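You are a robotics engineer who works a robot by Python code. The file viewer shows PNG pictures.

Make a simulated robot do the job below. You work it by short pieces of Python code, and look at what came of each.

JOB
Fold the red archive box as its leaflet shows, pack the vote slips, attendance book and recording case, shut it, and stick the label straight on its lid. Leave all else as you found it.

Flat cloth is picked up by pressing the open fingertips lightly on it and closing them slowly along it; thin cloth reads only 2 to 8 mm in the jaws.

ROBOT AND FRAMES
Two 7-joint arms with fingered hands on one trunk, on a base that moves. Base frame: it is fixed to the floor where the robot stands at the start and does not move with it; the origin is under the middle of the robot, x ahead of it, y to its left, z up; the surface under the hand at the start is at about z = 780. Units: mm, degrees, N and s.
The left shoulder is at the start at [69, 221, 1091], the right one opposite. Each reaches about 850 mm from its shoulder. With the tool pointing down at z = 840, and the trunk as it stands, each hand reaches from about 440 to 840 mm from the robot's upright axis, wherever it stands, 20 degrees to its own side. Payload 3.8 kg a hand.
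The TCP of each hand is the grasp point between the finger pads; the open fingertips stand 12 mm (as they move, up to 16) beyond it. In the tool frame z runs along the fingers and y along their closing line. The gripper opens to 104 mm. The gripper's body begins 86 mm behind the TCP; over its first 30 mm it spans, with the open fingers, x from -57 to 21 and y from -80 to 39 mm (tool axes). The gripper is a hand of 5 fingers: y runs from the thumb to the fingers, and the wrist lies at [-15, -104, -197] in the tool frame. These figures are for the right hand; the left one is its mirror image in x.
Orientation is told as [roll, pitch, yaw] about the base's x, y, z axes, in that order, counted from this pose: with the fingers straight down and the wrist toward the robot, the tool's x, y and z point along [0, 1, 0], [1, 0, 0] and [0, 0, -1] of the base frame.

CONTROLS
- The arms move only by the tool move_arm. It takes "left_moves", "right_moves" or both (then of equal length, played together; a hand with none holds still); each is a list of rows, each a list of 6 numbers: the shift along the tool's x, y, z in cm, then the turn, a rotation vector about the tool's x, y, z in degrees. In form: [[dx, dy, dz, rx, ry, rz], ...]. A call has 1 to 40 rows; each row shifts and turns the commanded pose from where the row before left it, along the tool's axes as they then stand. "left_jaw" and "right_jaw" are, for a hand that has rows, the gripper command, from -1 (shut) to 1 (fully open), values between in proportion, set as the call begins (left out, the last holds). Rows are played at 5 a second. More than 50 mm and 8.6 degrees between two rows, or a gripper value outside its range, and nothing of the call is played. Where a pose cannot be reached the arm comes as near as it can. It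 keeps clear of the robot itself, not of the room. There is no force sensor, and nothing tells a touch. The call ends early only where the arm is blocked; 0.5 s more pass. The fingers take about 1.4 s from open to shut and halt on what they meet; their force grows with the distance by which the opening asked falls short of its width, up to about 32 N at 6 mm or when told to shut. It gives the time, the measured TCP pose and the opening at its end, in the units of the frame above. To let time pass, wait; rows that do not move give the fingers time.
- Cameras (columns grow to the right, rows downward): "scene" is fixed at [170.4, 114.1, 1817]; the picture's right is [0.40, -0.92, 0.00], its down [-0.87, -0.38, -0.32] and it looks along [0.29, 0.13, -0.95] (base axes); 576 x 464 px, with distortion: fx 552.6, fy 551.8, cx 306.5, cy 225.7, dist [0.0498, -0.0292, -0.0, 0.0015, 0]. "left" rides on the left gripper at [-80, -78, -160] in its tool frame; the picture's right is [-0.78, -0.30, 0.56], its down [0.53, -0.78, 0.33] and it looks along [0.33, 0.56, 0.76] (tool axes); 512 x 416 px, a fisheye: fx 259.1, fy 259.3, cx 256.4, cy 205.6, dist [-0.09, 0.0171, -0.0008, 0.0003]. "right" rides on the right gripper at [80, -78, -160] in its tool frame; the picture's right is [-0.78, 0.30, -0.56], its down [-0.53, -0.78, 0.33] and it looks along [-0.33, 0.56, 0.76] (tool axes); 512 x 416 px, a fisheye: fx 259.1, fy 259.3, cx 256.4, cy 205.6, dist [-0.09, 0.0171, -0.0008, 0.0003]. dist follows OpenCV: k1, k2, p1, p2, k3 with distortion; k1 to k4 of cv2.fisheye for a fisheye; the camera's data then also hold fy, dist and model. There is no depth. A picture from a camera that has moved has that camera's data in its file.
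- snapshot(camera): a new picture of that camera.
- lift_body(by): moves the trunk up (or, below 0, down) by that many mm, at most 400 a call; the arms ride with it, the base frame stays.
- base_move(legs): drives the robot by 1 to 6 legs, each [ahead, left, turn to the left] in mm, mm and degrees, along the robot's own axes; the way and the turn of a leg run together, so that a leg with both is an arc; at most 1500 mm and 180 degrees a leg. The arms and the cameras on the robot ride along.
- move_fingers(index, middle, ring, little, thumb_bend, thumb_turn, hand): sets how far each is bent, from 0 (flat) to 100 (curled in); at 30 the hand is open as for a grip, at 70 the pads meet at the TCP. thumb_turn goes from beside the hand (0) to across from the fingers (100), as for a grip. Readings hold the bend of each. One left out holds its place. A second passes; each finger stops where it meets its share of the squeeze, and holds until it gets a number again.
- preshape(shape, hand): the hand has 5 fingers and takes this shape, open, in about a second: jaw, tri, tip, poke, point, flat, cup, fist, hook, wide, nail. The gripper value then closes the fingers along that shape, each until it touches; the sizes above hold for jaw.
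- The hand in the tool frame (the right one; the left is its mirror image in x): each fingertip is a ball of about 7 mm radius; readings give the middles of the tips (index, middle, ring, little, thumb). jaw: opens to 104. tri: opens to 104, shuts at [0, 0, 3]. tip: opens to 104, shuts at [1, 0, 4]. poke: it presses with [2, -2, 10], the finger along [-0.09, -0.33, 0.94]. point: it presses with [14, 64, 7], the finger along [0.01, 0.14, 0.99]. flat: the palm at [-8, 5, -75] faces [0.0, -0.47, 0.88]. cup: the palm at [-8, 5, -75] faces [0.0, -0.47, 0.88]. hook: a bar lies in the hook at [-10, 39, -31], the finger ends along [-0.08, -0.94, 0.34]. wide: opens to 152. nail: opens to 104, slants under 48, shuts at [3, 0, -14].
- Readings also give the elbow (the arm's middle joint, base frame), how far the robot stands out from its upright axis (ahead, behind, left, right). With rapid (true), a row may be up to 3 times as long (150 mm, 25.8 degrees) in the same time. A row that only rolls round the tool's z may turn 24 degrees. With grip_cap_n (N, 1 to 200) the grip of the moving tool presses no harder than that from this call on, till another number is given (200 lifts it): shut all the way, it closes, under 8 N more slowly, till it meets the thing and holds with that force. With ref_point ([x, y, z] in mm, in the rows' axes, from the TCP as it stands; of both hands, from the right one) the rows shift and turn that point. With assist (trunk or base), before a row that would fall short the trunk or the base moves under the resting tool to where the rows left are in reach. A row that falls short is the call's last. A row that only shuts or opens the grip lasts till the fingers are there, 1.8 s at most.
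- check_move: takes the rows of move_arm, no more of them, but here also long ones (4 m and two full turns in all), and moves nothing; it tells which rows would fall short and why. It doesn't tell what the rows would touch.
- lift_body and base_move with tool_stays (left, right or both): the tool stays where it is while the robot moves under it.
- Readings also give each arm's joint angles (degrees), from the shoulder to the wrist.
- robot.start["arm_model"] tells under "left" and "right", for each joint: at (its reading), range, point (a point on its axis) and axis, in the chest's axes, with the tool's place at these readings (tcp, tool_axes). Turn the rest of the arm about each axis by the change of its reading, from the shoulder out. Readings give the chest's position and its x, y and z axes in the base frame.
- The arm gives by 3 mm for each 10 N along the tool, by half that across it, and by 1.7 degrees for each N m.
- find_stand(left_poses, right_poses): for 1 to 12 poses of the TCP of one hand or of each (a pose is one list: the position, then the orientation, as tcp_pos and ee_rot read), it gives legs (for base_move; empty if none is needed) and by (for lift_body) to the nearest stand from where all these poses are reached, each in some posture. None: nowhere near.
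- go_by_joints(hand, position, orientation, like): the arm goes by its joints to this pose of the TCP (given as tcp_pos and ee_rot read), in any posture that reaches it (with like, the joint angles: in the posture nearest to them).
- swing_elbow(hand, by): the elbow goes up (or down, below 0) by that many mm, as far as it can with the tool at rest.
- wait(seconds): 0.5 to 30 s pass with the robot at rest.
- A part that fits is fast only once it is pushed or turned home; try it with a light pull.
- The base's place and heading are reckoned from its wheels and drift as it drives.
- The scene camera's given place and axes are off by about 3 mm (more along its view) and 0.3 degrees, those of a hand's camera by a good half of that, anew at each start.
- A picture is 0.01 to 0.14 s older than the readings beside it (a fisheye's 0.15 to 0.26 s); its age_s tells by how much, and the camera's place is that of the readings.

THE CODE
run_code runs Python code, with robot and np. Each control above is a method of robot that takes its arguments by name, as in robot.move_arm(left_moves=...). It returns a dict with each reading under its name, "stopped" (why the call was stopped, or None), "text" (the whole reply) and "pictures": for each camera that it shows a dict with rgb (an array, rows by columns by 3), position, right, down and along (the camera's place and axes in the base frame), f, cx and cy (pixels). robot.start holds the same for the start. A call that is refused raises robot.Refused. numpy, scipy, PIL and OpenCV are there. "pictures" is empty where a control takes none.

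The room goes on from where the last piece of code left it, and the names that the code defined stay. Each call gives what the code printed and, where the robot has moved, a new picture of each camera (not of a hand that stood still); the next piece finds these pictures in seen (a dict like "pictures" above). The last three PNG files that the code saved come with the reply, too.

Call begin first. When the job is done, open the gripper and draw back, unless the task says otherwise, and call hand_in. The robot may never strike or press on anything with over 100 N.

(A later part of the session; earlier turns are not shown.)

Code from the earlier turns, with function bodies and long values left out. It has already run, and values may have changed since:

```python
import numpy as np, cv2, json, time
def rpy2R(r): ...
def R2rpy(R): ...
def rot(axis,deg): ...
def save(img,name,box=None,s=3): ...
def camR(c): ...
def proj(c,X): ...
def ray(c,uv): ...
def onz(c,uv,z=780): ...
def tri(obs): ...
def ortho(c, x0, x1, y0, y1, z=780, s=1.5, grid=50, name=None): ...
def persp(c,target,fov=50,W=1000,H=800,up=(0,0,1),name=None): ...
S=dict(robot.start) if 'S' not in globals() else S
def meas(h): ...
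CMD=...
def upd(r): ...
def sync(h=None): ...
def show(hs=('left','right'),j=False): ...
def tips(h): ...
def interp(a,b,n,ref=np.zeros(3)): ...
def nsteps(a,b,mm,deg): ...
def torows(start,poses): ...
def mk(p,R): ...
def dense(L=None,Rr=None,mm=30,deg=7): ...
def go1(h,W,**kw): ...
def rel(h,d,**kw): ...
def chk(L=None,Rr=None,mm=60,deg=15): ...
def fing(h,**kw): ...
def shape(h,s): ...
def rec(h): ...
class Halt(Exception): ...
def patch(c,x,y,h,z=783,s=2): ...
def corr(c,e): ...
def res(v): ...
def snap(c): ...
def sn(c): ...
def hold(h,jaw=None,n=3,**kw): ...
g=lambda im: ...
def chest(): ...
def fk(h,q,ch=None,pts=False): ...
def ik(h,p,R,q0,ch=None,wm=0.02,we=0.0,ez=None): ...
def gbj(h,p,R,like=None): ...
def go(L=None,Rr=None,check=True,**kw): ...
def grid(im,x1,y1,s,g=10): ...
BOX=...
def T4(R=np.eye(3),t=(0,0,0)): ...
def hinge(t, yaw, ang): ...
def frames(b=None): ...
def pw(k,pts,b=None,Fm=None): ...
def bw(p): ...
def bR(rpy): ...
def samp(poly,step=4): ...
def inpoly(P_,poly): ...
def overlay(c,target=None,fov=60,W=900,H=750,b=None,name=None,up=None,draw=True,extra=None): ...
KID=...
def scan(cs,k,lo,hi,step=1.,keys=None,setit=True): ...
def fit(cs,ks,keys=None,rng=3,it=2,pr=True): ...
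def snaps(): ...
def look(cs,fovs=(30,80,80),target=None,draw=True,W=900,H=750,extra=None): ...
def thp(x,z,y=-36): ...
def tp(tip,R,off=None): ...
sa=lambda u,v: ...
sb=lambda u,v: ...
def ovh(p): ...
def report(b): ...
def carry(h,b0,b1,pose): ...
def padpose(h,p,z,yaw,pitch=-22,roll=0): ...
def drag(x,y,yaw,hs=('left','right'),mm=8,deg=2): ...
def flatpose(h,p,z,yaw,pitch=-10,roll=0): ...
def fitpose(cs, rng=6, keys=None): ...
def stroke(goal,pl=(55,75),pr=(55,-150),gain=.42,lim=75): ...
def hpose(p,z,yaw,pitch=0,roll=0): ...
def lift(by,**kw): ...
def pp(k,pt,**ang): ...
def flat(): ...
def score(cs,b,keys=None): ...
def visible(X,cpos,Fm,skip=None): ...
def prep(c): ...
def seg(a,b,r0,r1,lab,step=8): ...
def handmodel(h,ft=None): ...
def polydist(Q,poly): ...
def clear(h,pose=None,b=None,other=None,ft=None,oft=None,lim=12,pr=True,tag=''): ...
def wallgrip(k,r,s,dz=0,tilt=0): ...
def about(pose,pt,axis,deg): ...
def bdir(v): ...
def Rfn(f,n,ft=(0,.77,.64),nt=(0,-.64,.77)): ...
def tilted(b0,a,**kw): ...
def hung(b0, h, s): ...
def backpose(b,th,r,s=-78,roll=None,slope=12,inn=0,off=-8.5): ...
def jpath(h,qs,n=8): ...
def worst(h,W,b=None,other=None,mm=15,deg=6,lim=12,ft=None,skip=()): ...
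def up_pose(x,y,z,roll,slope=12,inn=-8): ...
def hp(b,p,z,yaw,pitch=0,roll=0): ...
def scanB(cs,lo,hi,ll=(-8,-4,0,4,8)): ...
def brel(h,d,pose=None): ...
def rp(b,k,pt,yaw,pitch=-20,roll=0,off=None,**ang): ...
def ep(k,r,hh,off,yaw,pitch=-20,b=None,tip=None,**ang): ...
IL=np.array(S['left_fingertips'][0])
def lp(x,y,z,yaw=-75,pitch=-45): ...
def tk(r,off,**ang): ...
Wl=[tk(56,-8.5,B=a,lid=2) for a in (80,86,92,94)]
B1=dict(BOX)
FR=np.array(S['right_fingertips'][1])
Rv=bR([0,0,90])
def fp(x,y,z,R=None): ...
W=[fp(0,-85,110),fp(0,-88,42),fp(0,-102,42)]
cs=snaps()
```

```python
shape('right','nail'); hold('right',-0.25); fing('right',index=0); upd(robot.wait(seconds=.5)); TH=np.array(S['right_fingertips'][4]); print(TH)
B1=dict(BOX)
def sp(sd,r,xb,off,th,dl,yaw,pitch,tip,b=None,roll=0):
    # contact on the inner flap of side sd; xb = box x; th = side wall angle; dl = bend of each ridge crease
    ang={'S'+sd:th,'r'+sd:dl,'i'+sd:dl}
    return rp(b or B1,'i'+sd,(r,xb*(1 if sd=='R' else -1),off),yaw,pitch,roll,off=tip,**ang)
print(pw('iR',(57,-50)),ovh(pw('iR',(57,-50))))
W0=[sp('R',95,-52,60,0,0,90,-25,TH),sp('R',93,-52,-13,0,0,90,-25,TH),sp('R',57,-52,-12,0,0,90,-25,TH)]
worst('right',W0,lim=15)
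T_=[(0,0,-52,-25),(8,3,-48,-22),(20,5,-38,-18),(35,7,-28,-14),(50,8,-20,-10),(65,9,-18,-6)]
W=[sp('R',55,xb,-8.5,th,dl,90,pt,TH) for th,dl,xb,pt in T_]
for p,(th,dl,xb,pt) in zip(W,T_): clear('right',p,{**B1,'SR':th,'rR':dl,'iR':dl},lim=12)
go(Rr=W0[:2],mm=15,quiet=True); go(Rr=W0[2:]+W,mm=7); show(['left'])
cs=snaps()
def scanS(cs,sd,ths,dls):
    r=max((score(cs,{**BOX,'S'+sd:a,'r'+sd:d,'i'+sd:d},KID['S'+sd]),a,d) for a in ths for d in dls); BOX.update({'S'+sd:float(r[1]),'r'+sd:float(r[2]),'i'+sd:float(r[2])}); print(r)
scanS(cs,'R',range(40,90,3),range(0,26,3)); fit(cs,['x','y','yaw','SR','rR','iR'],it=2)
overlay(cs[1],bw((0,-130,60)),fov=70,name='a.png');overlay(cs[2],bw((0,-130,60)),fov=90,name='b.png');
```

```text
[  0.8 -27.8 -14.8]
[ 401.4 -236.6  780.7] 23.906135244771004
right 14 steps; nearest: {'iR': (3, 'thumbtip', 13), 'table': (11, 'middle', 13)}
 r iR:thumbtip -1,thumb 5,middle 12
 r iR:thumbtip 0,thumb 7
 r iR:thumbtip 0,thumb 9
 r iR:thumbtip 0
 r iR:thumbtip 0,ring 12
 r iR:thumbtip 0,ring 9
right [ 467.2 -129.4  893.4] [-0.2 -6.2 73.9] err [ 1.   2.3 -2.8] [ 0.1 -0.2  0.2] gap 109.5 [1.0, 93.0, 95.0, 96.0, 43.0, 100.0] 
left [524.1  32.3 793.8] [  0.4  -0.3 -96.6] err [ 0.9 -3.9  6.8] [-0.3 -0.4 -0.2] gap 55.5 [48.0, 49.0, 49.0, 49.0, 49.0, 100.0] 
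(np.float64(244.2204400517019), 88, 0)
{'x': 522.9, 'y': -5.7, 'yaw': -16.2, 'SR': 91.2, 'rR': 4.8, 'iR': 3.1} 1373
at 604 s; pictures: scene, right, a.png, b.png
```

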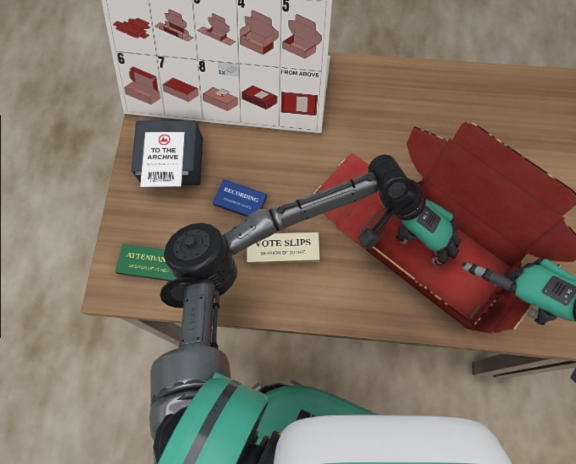

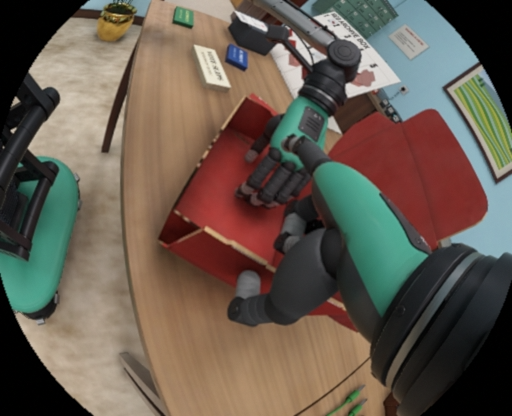

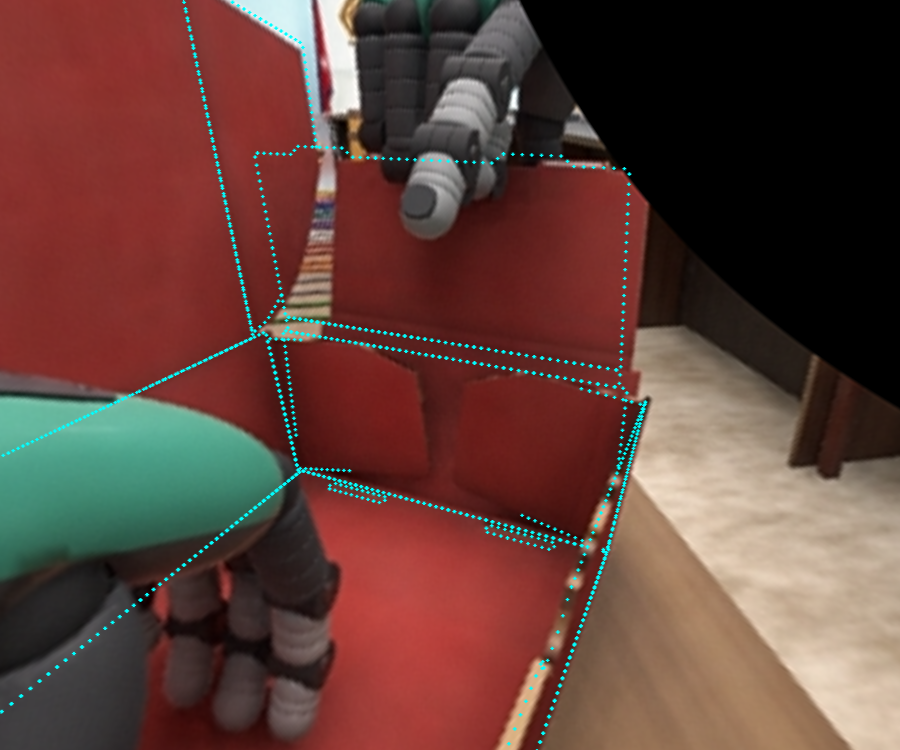

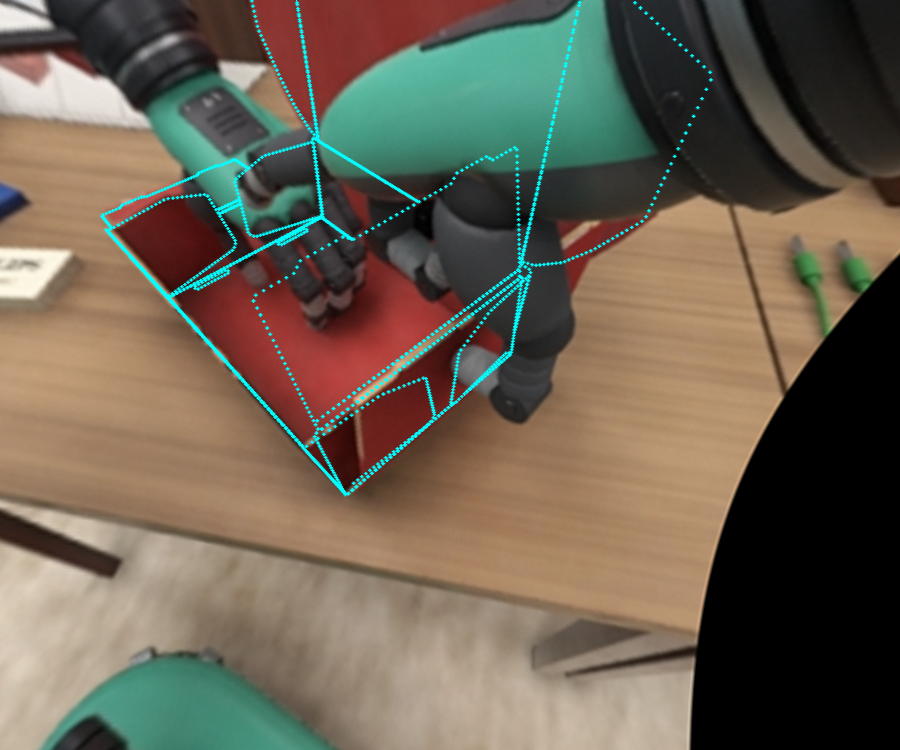

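```python
def pl(k,X,b=None):
    M=frames(b)[k]; return (np.array(X)-M[:3,3])@M[:3,:3]
def scanS(cs,sd,ths,dls,tipw=None,dd=(0,)):
    out=[]
    for a in ths:
        for d in dls:
          for e in dd:
            b={**BOX,'S'+sd:float(a),'r'+sd:float(d+e),'i'+sd:float(d-e)}
            if tipw is not None and abs(pl('i'+sd,tipw,b)[2]+8.5)>5: continue
            out.append((score(cs,b,KID['S'+sd]),a,d,e))
    out.sort(reverse=True); print([tuple(round(float(v)) for v in o) for o in out[:4]]); _,a,d,e=out[0]
    BOX.update({'S'+sd:float(a),'r'+sd:float(d+e),'i'+sd:float(d-e)})
scanS(cs,'R',range(40,85,2),range(0,30,2),tips('right')[4]); fit(cs,['SR','rR','iR'],it=1,rng=1)
overlay(cs[1],bw((0,-130,60)),fov=70,name='a.png');overlay(cs[2],bw((0,-130,60)),fov=90,name='b.png');
```

```text
[(219, 66, 8, 0), (206, 66, 10, 0), (198, 64, 10, 0), (197, 68, 6, 0)]
{'SR': 66.2, 'rR': 9.8, 'iR': 7.0} 1389
at 604 s; pictures: a.png, b.png
```

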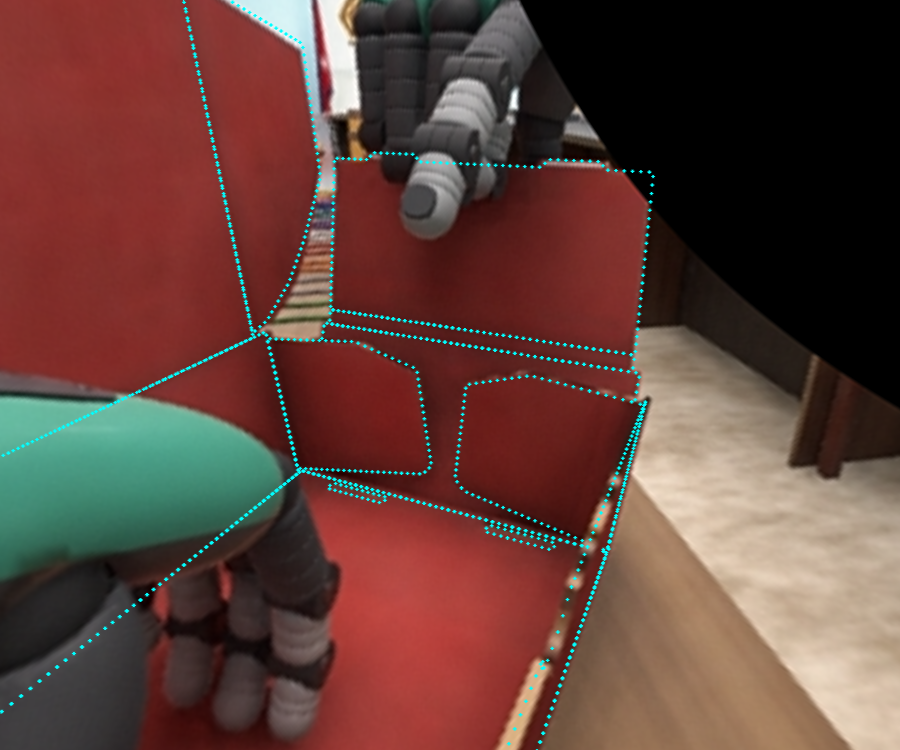

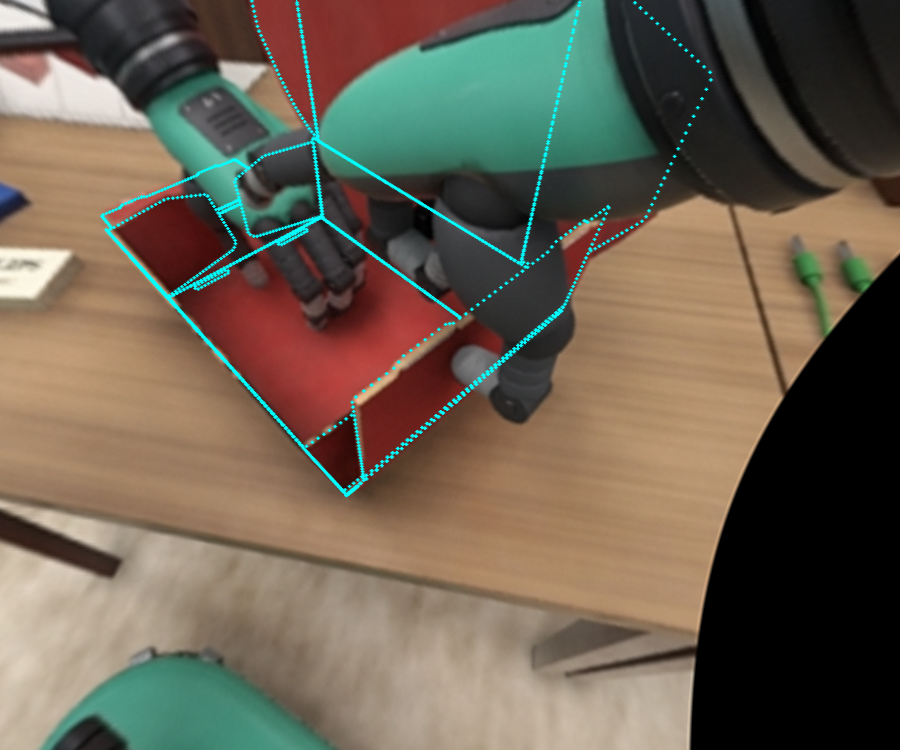

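```python
B1=dict(BOX)
go(Rr=[sp('R',56,-18,-8.5,55,6,90,-10,TH),sp('R',58,-18,-10,44,3,90,-14,TH),sp('R',105,-18,-14,42,2,90,-14,TH)],mm=9)
cs=snaps(); scanS(cs,'R',range(26,60,2),range(0,12,2)); fit(cs,['x','y','yaw','SR','rR','iR'],it=1,rng=1); B1=dict(BOX)
go(Rr=[brel('right',[0,-70,25])],quiet=True)
shape('right','jaw'); hold('right',0.25); upd(robot.wait(seconds=.5)); print(S['right_fingertips']); FR=np.array(S['right_fingertips'][1])
T_=[(B1['SR'],B1['rR'],50,-62),(60,7,50,-58),(75,10,50,-55),(88,13,50,-52),(91,22,50,-45),(91,35,50,-36),(91,47,50,-27)]
W=[sp('R',r,0,-9,th,dl,90,pt,FR) for th,dl,r,pt in T_]
W0=[sp('R',85,0,-55,B1['SR'],B1['rR'],90,-50,FR),sp('R',50,0,-24,B1['SR'],B1['rR'],90,-62,FR)]
worst('right',W0,lim=20)
for p,(th,dl,r,pt) in zip(W,T_): clear('right',p,{**B1,'SR':th,'rR':dl,'iR':dl,'eFR':90,'eBR':90},lim=15)
chk(Rr=W0+W); overlay(cs[1],bw((0,-130,60)),fov=70,name='a.png');
```

```text
right [ 441.8 -218.4  891.4] [  0. -14.  74.] err [-0.5  3.4 -1.8] [-0.  -0.   0.2] gap 109.3 [1.0, 93.0, 95.0, 96.0, 43.0, 100.0] 
[(216, 34, 4, 0), (213, 38, 0, 0), (212, 36, 2, 0), (212, 40, 0, 0)]
{'x': 522.7, 'y': -5.1, 'yaw': -16.1, 'SR': 34.6, 'rR': 3.0, 'iR': 4.2} 1406
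[[6.8, 39.7, 4.7], [-11.0, 40.1, 3.8], [-27.0, 40.2, -0.3], [-42.8, 42.8, -12.6], [0.3, -41.1, 3.3]]
right 12 steps; nearest: {'iR': (9, 'middle', 11), 'table': (-17, 'thumbtip', 11)}
 r iR:middle -7,ring -6,index -1 | table:thumbtip -5
 r iR:indextip 0,middle 1,middletip 1
 r iR:indextip 0,middletip 1,ringtip 4
 r iR:indextip 0,middletip 1,ringtip 5
 r iR:indextip 0,middletip 1,ringtip 5
 r eFR:thumbtip 10 | SR:thumbtip 9 | iR:indextip 0,middletip 1,ringtip 5
 r eFR:thumbtip 9 | SR:thumbtip 8 | iR:indextip 0,middletip 1,ringtip 4
12 right hand would fall short: row 2, 3, 4, 5, 6, 7, 8, 9, 10, 11, 12 (row 2: joint 5 at its end (1 is at the shoulder); short by 15.0 mm and 5.0 degrees; another posture of the arm reaches the last pose; with assist the robot looks for a place from which the rows are in reach)
right fingertips at the last pose, as now bent (base frame): [[489.0, -55.0, 861.0], [505.0, -60.0, 861.0], [520.0, -66.0, 865.0], [534.0, -74.0, 877.0], [475.0, -126.0, 826.0]]
at 612 s; pictures: scene, right, a.png
```

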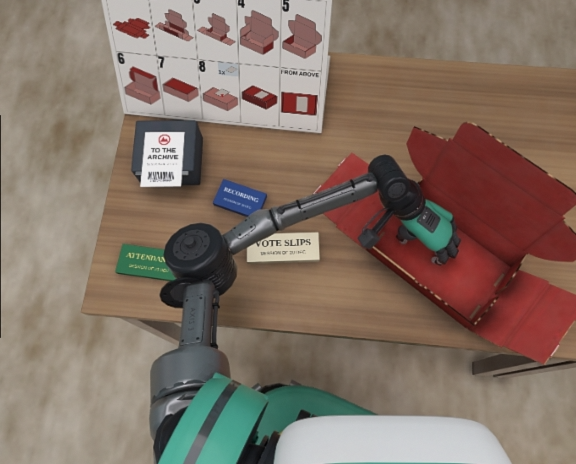

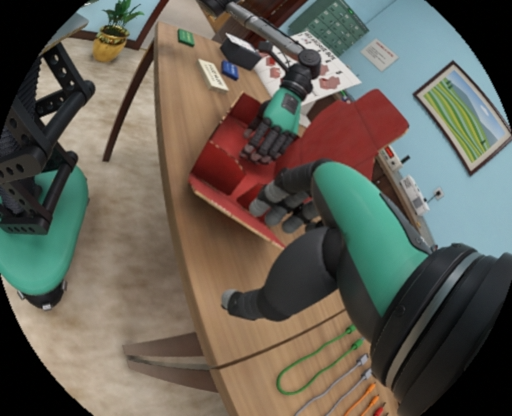

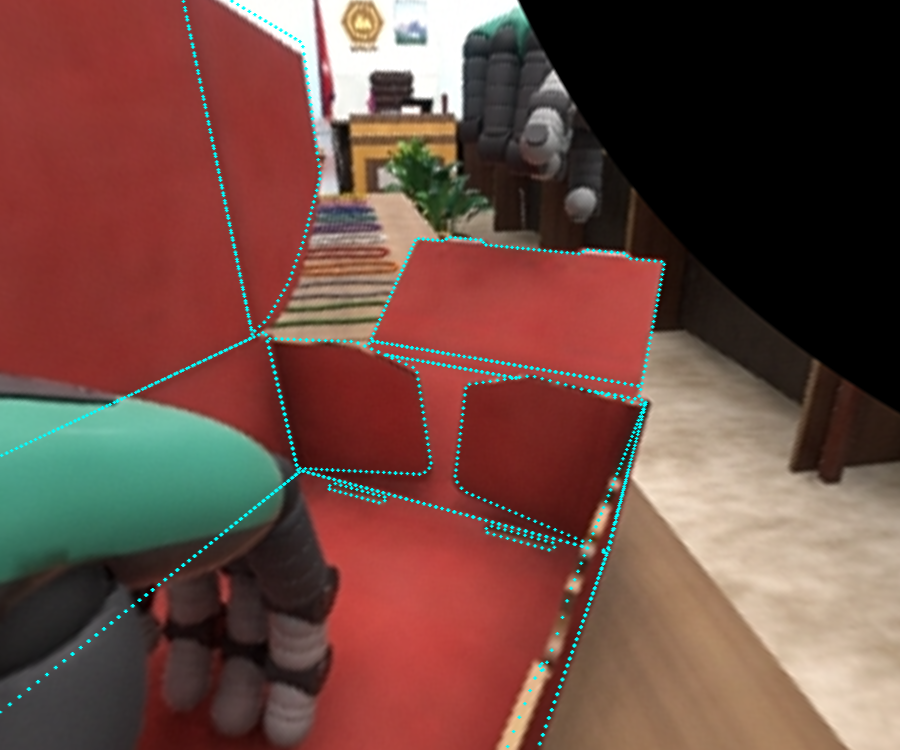

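```python
show(['right'],True); print(S['right_elbow'])
T_=[(B1['SR'],B1['rR'],52,-42,-14),(48,5,52,-43,-11),(60,7,52,-44,-9.5),(75,10,52,-45,-9),(88,13,52,-45,-9),(91,22,52,-42,-9),(91,35,50,-35,-9),(91,47,50,-27,-9)]
W=[sp('R',r,0,o,th,dl,90,pt,FR) for th,dl,r,pt,o in T_]
W0=[sp('R',95,0,-50,B1['SR'],B1['rR'],90,-35,FR),sp('R',60,0,-26,B1['SR'],B1['rR'],90,-40,FR)]
worst('right',W0,lim=20)
q=np.array([60,40,-40,100,100,-40,-40.])
for p,(th,dl,r,pt,o) in zip(W,T_):
    clear('right',p,{**B1,'SR':th,'rR':dl,'iR':dl,'eFR':90,'eBR':90},lim=15); q,e,m=ik('right',*p,q); print('   ',q,round(e,1),round(m),fk('right',q,pts=True)[3])
chk(Rr=W0+W);
```

```text
right [ 423.  -286.2  915.5] [  0.  -13.9  74. ] err [ 0.1  2.9 -2.7] [-0.1  0.   0.2] gap 64.0 [45.0, 45.0, 45.0, 45.0, 46.0, 99.0] [38.3, 98.2, -32.2, 113.6, 143.0, -57.9, -72.5]
[80.4, -512.0, 1123.4]
right 10 steps; nearest: {'iR': (6, 'middle', 9)}
 r iR:middle -8,ring -6,index -2
    [  1.   54.6   6.1  99.6 133.1 -69.9 -86.3] 0.1 31 [  65.8 -462.5  922. ]
 r iR:middle -6,ring -4,index 0
    [  7.1  39.1  13.5 104.  117.  -78.6 -72.8] 0.0 36 [  78.6 -412.2  867.3]
 r iR:middle -3,ring 0,indextip 1
    [  9.9  37.5  11.2 107.  114.9 -76.1 -68.6] 0.0 37 [  89.3 -405.1  862.2]
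 r iR:indextip 0,middletip 1,middle 3
    [ 13.6  35.1   6.6 109.3 111.3 -72.5 -64.8] 0.0 35 [ 104.7 -393.4  855.3]
 r iR:indextip 0,middletip 1,ringtip 5
    [ 16.8  33.3   1.2 110.1 107.4 -68.8 -62.4] 0.0 34 [ 118.6 -383.4  850.9]
 r iR:indextip 0,middletip 1,ringtip 5
    [ 19.6  34.4  -4.  110.5 103.7 -65.9 -59.5] 0.0 34 [ 130.2 -385.7  855.2]
 r eFR:thumbtip 11 | SR:thumbtip 10 | iR:indextip 0,middletip 1,ringtip 5
    [ 24.1  38.9 -11.6 111.   99.1 -62.8 -54.4] 0.0 33 [ 145.7 -401.5  871.7]
 r eFR:thumbtip 9 | SR:thumbtip 8 | iR:indextip 0,middletip 1,ringtip 4
    [ 30.7  44.7 -21.1 111.1  95.3 -60.2 -48.3] 0.0 33 [ 164.  -420.3  896.5]
11 right hand would fall short: row 2, 3, 4, 5, 6, 7, 8, 9, 10, 11 (row 2: joint 5 at its end (1 is at the shoulder); short by 18.0 mm and 4.0 degrees; another posture of the arm reaches the last pose; with assist the robot looks for a place from which the rows are in reach)
right fingertips at the last pose, as now bent (base frame): [[489.0, -55.0, 861.0], [505.0, -60.0, 861.0], [520.0, -66.0, 865.0], [534.0, -74.0, 876.0], [475.0, -126.0, 826.0]]
at 612 s; pictures: scene
```

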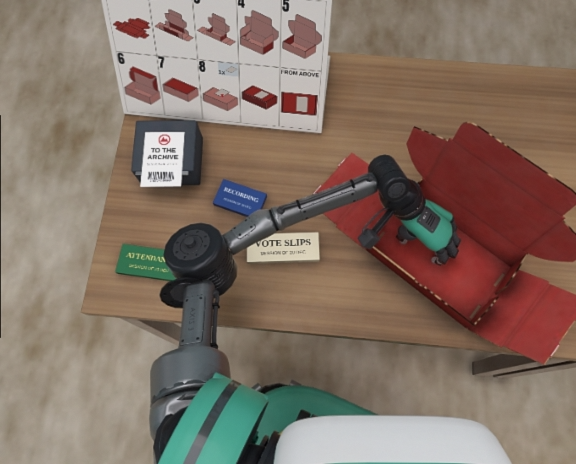

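```python
upd(robot.swing_elbow(hand='right',by=-170)); sync('right'); show(['right'],True); print(S['right_elbow'])
chk(Rr=W0+W)
go(Rr=W0,mm=15,quiet=True); go(Rr=W[:6],mm=6,deg=3); show(j=True)
cs=snaps(); BOX.update(eFR=90,eBR=90); scanS(cs,'R',range(76,104,2),range(8,40,2),tips('right')[1]); fit(cs,['x','y','yaw','SR','rR','iR','eFR','eBR','F','B'],it=1,rng=2)
overlay(cs[1],bw((0,-110,60)),fov=70,name='a.png');overlay(cs[2],bw((0,-110,60)),fov=80,name='b.png');overlay(cs[1],bw((0,-110,60)),fov=70,name='c.png',draw=False);
```

```text
right [ 422.2 -286.6  915.6] [  0.  -13.9  74. ] err [0. 0. 0.] [0. 0. 0.] gap 64.0 [45.0, 45.0, 45.0, 45.0, 46.0, 99.0] [139.2, 95.5, -125.8, 113.9, 131.7, -64.8, -63.9]
[78.0, -514.2, 1066.5]
11 right hand would fall short: row 3, 4, 5, 6, 7, 8, 9, 10, 11 (row 3: joint 3, 5 at its end (1 is at the shoulder); short by 46.0 mm and 5.0 degrees; another posture of the arm reaches the last pose; with assist the robot looks for a place from which the rows are in reach)
right fingertips at the last pose, as now bent (base frame): [[490.0, -58.0, 864.0], [506.0, -63.0, 864.0], [521.0, -69.0, 868.0], [536.0, -77.0, 879.0], [476.0, -128.0, 829.0]]
CHECK 5 right hand would fall short: row 4, 5 (row 4: joint 3, 5 at its end (1 is at the shoulder); short by 21.0 mm and 2.0 degrees; another posture of the arm reaches the last pose; with assist the robot looks for a place from which the rows are in reach)
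right 
Traceback (most recent call last):
  File "code76", line 4, in <module>
    go(Rr=W0,mm=15,quiet=True); go(Rr=W[:6],mm=6,deg=3); show(j=True)
    ~~^^^^^^^^^^^^^^^^^^^^^^^^
Halt: would fall short
at 615 s; pictures: scene
```

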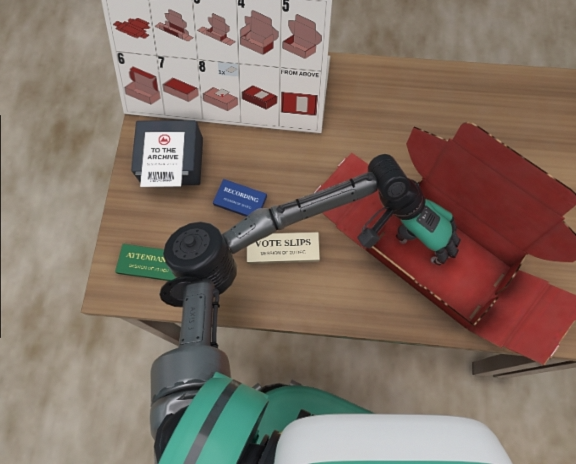

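```python
def repost(h,pose,seed,ez=None,play=True):
    q,e,m=ik(h,*pose,seed,ez=ez); print('target',q,round(e,1),round(m),'elbow',fk(h,q,pts=True)[3])
    Wj=jpath(h,[q],n=5); r=worst(h,Wj,lim=40,mm=40,deg=12); print('span',np.array([w[0] for w in Wj]).min(0),np.array([w[0] for w in Wj]).max(0))
    if play and e<1 and all(v[0]>=20 for v in r.values()): gbj(h,*pose,like=q); return True
    return False
go(Rr=[([430,-330,940],CMD['right'][1])],quiet=True); show(['right'],True)
repost('right',mk([430,-330,940],bR([0,-25,90])),[10,50,5,100,120,-70,-70],ez=900)
chk(Rr=W0+W);
```

```text
right [ 433.5 -329.7  940.5] [  0. -14.  74.] err [3.5 0.3 0.5] [ 0.1 -0.  -0. ] gap 64.0 [45.0, 45.0, 45.0, 45.0, 46.0, 99.0] [140.0, 94.8, -122.0, 105.8, 134.7, -72.9, -66.9]
target [ 19.8  47.5  25.6 103.5 110.  -99.6 -55. ] 0.0 15 elbow [ 121.2 -445.5  901.2]
right 30 steps; nearest: {}
span [ 430. -330.  940.] [ 459.4 -230.7  991.7]
right [ 429.2 -330.5  939.3] [  0.1 -25.   73.8] err [-0.8 -0.5 -0.7] [ 0.   0.1 -0. ] gap 64.0 [45.0, 45.0, 45.0, 45.0, 46.0, 99.0] [4.1, 66.1, 24.9, 103.4, 126.6, -83.6, -63.6]
11 every row is in reach
right fingertips at the last pose, as now bent (base frame): [[490.0, -58.0, 864.0], [507.0, -63.0, 864.0], [521.0, -69.0, 868.0], [536.0, -77.0, 880.0], [476.0, -129.0, 829.0]]
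at 620 s; pictures: scene, right
```

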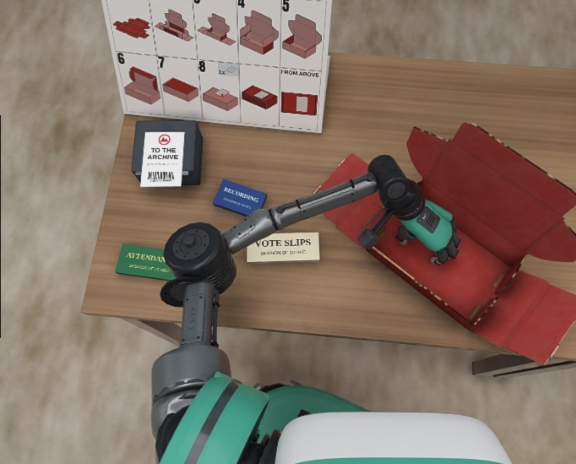

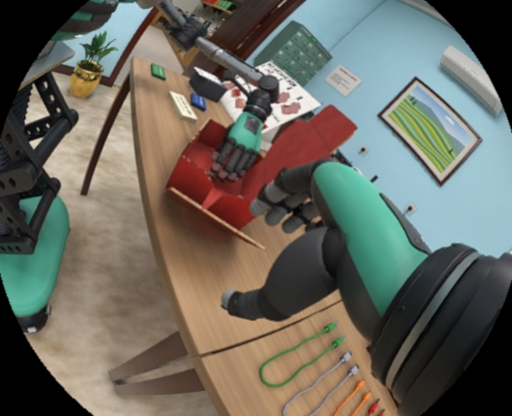

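```python
r=worst('right',W0,lim=20)
go(Rr=W0,mm=15,quiet=True); go(Rr=W[:6],mm=6,deg=3); show(j=True)
cs=snaps(); BOX.update(eFR=90,eBR=90); scanS(cs,'R',range(76,104,2),range(8,40,2),tips('right')[1]); fit(cs,['x','y','yaw','SR','rR','iR','eFR','eBR','F','B'],it=1,rng=2)
overlay(cs[1],bw((0,-110,60)),fov=70,name='a.png');overlay(cs[2],bw((0,-110,60)),fov=80,name='b.png');overlay(cs[1],bw((0,-110,60)),fov=70,name='c.png',draw=False);
```

```text
right 11 steps; nearest: {'iR': (6, 'middle', 10)}
right [ 479.8 -113.2  881.5] [ -0.2 -42.1  73.9] err [-0.3 -0.3  1.2] [ 0.1 -0.2 -0.1] gap 65.1 [44.0, 46.0, 45.0, 45.0, 46.0, 99.0] 
left [525.4  32.8 794.5] [  0.1  -0.2 -96.5] err [ 2.2 -3.4  7.5] [-0.2 -0.1 -0.1] gap 54.3 [49.0, 49.0, 49.0, 49.0, 49.0, 100.0] [75.6, 33.1, -68.0, 85.4, 96.4, -70.6, -53.5]
right [ 479.8 -113.2  881.5] [ -0.2 -42.1  73.9] err [-0.3 -0.3  1.2] [ 0.1 -0.2 -0.1] gap 65.1 [44.0, 46.0, 45.0, 45.0, 46.0, 99.0] [21.4, 43.0, -8.9, 111.3, 111.3, -59.0, -61.2]
[(426, 90, 24, 0), (409, 92, 22, 0), (399, 90, 22, 0), (385, 88, 24, 0)]
{'x': 521.7, 'y': -4.9, 'yaw': -16.1, 'SR': 90.0, 'rR': 23.8, 'iR': 23.9, 'eFR': 93.7, 'eBR': 93.3, 'F': 84.0, 'B': 82.1} 1467
at 630 s; pictures: scene, right, a.png, b.png, c.png
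```

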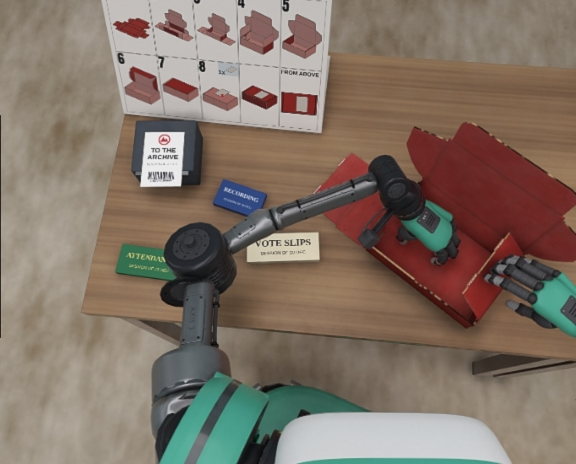

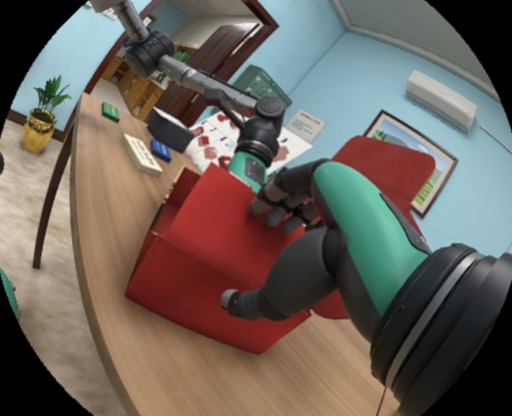

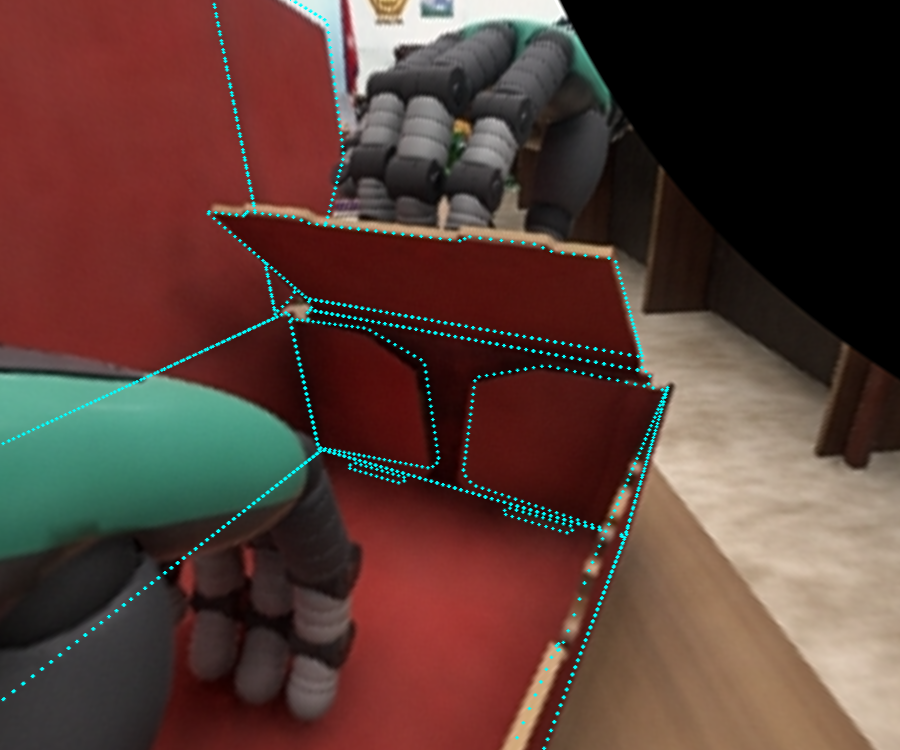

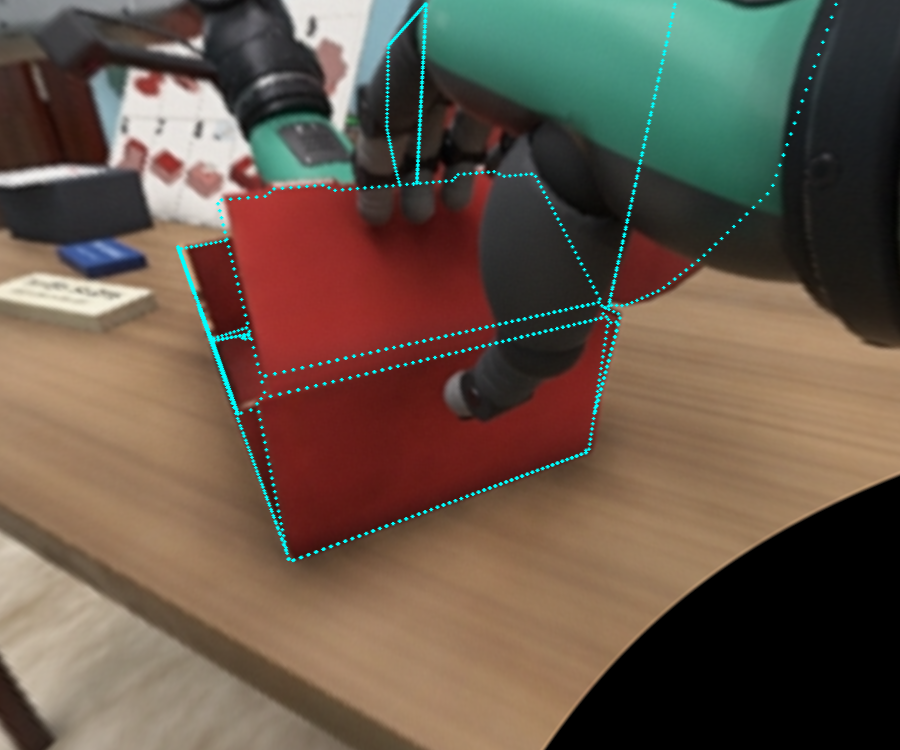

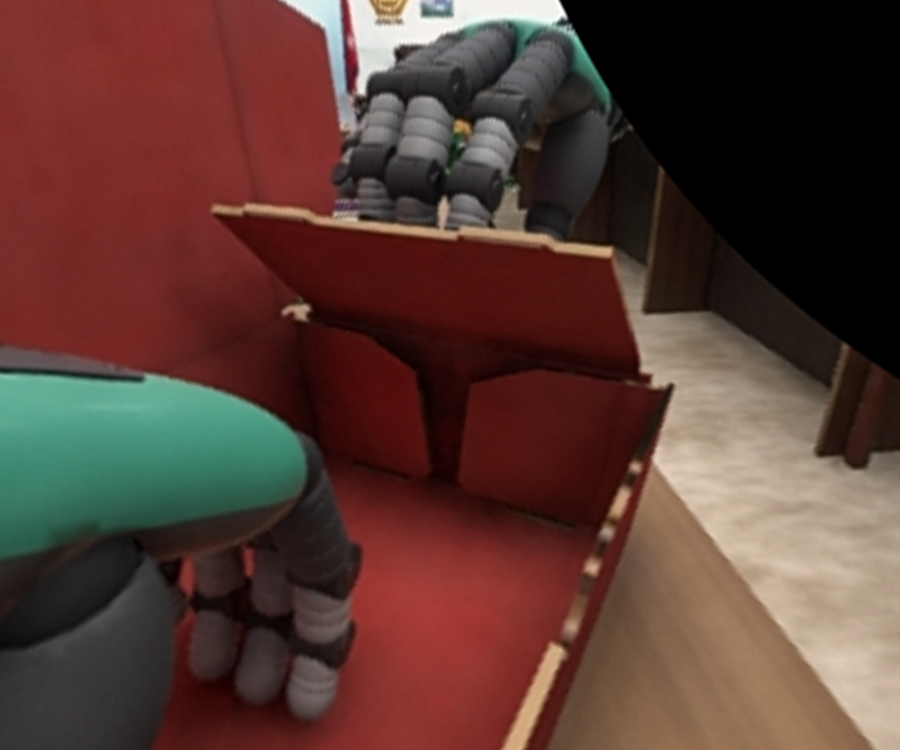

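```python
print(BOX); print(B1); print(FR,TH); print(len(W)); show(j=True)
cs=snaps(); look(cs,target=pw('SR',(50,0)));
```

```text
{'x': 521.6983143487063, 'y': -4.949743708316805, 'z': 780.7, 'yaw': -16.070967170026904, 'roll': 0, 'pitch': 0, 'F': 83.9824425738311, 'B': 82.12226571510664, 'eFL': 84.7062092647368, 'eFR': 93.73025741084311, 'eBL': 85.99264943605918, 'eBR': 93.27322020571353, 'SL': 0, 'SR': 90.03583375131312, 'rL': 0.0, 'rR': 23.780557092598073, 'iL': 0.0, 'iR': 23.94029940362768, 'lid': 2.551382008939392, 'wL': 0.0, 'wR': 4.058153003474354, 'tuck': 0.0}
{'x': 522.682190383463, 'y': -5.116264955391878, 'z': 780.7, 'yaw': -16.123339270472705, 'roll': 0, 'pitch': 0, 'F': 84.03071703358758, 'B': 82.11261342941586, 'eFL': 84.7062092647368, 'eFR': 84.77096619732511, 'eBL': 85.99264943605918, 'eBR': 83.10913134712797, 'SL': 0, 'SR': 34.599745761256216, 'rL': 0.0, 'rR': 2.9614949675812285, 'iL': 0.0, 'iR': 4.151161400721025, 'lid': 2.551382008939392, 'wL': 0.0, 'wR': 4.058153003474354, 'tuck': 0.0}
[-11.   40.1   3.8] [  0.8 -27.8 -14.8]
8
left [525.4  32.8 794.5] [  0.1  -0.2 -96.5] err [ 2.2 -3.4  7.5] [-0.2 -0.1 -0.1] gap 54.3 [49.0, 49.0, 49.0, 49.0, 49.0, 100.0] [75.6, 33.1, -68.0, 85.4, 96.4, -70.6, -53.5]
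right [ 479.8 -113.2  881.5] [ -0.2 -42.1  73.9] err [-0.3 -0.3  1.2] [ 0.1 -0.2 -0.1] gap 65.1 [44.0, 46.0, 45.0, 45.0, 46.0, 99.0] [21.4, 43.0, -8.9, 111.3, 111.3, -59.0, -61.2]
at 630 s; pictures: a.png, b.png, c.png
```

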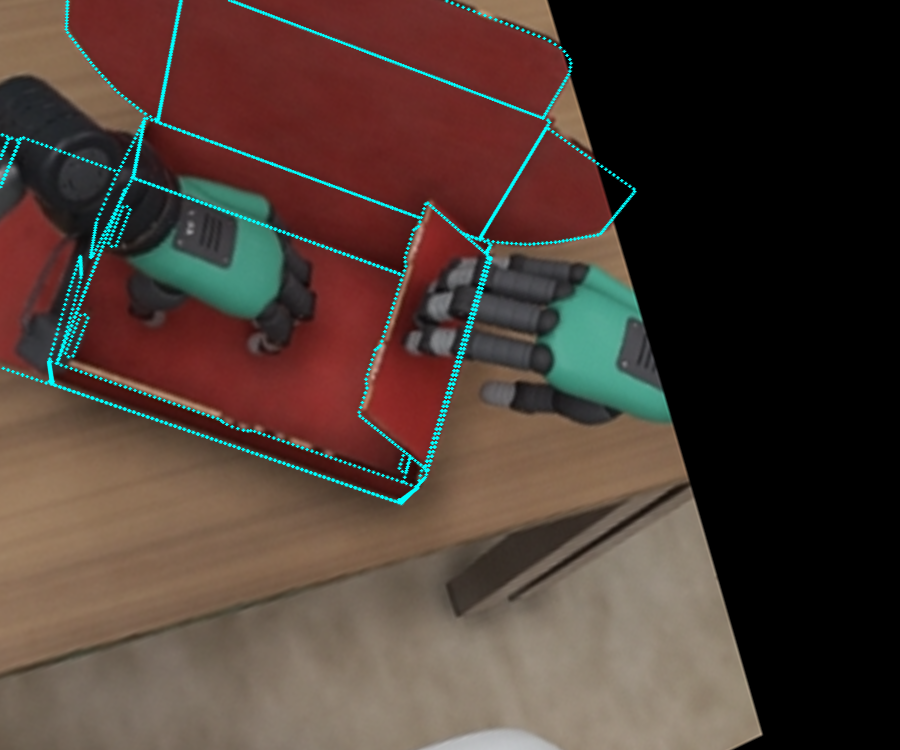

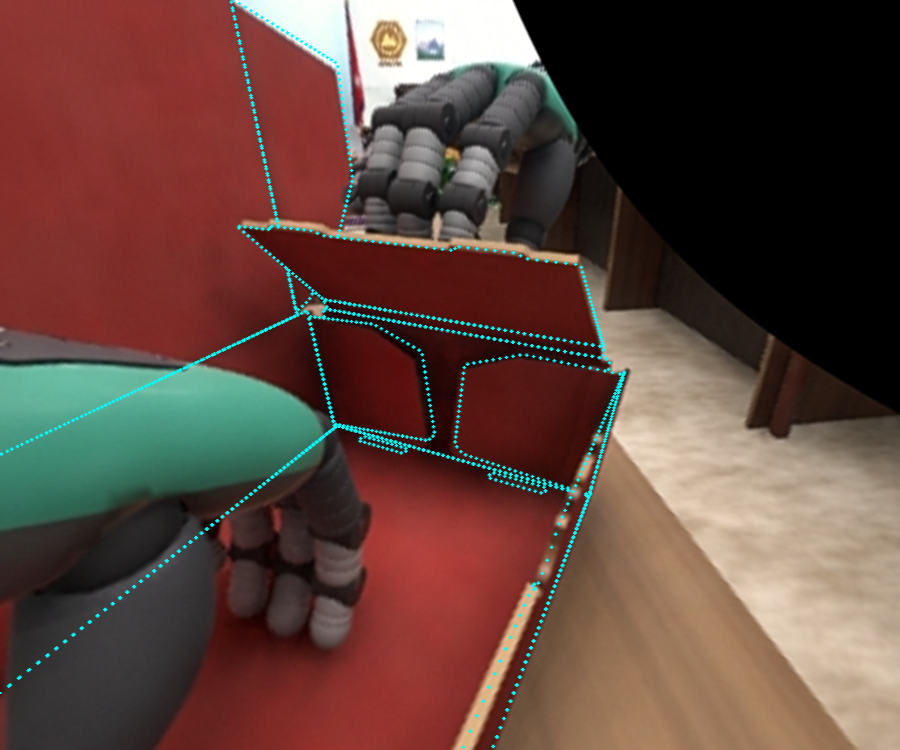

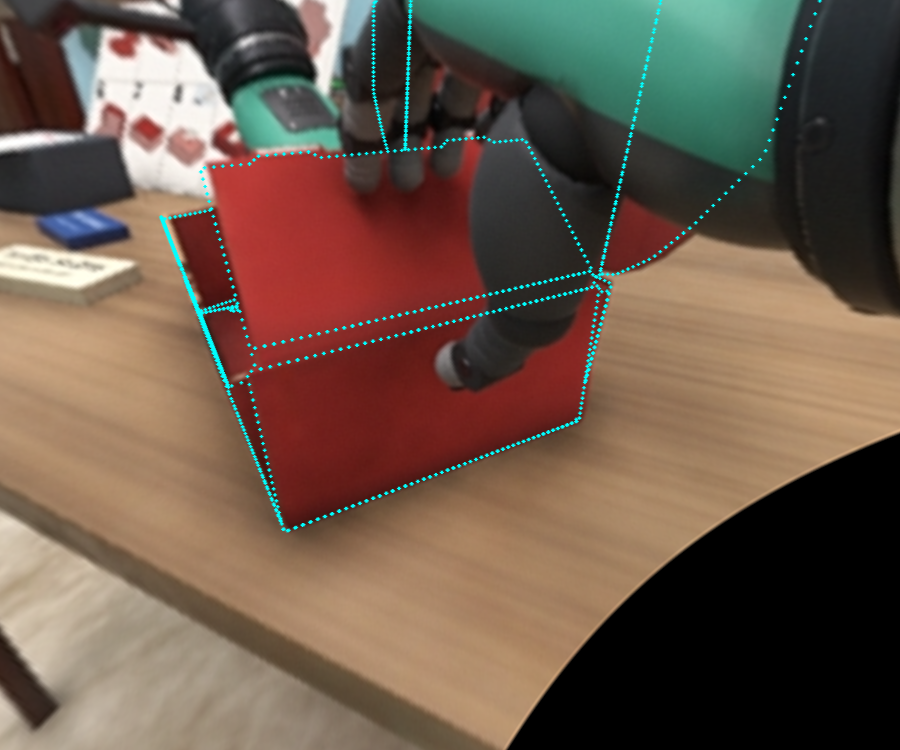

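```python
go(Rr=[W[6],W[7]],mm=6,deg=2)
cs=snaps()
scanS(cs,'R',np.arange(86,96,1.),np.arange(36,56,1.5)); print({k:round(BOX[k],1) for k in ('SR','rR','iR')})
clear('right'); clear('left')
look(cs,target=pw('SR',(50,0)));
```

```text
right [486.2 -95.5 851. ] [ -0.3 -27.3  74.3] err [1.3 0.6 1.8] [ 0.2 -0.3  0.3] gap 64.6 [45.0, 45.0, 45.0, 45.0, 45.0, 99.0] 
[(263, 88, 50, 0), (262, 88, 48, 0), (260, 89, 48, 0), (247, 89, 46, 0)]
{'SR': 88.0, 'rR': 49.5, 'iR': 49.5}
 r SR:thumbtip 6 | iR:indextip 3,middletip 3,ringtip 6
 l floor:indextip -6,middletip -6,thumbtip -4 | table:indextip -4,middletip -4,thumbtip -2
at 632 s; pictures: scene, right, a.png, b.png, c.png
```

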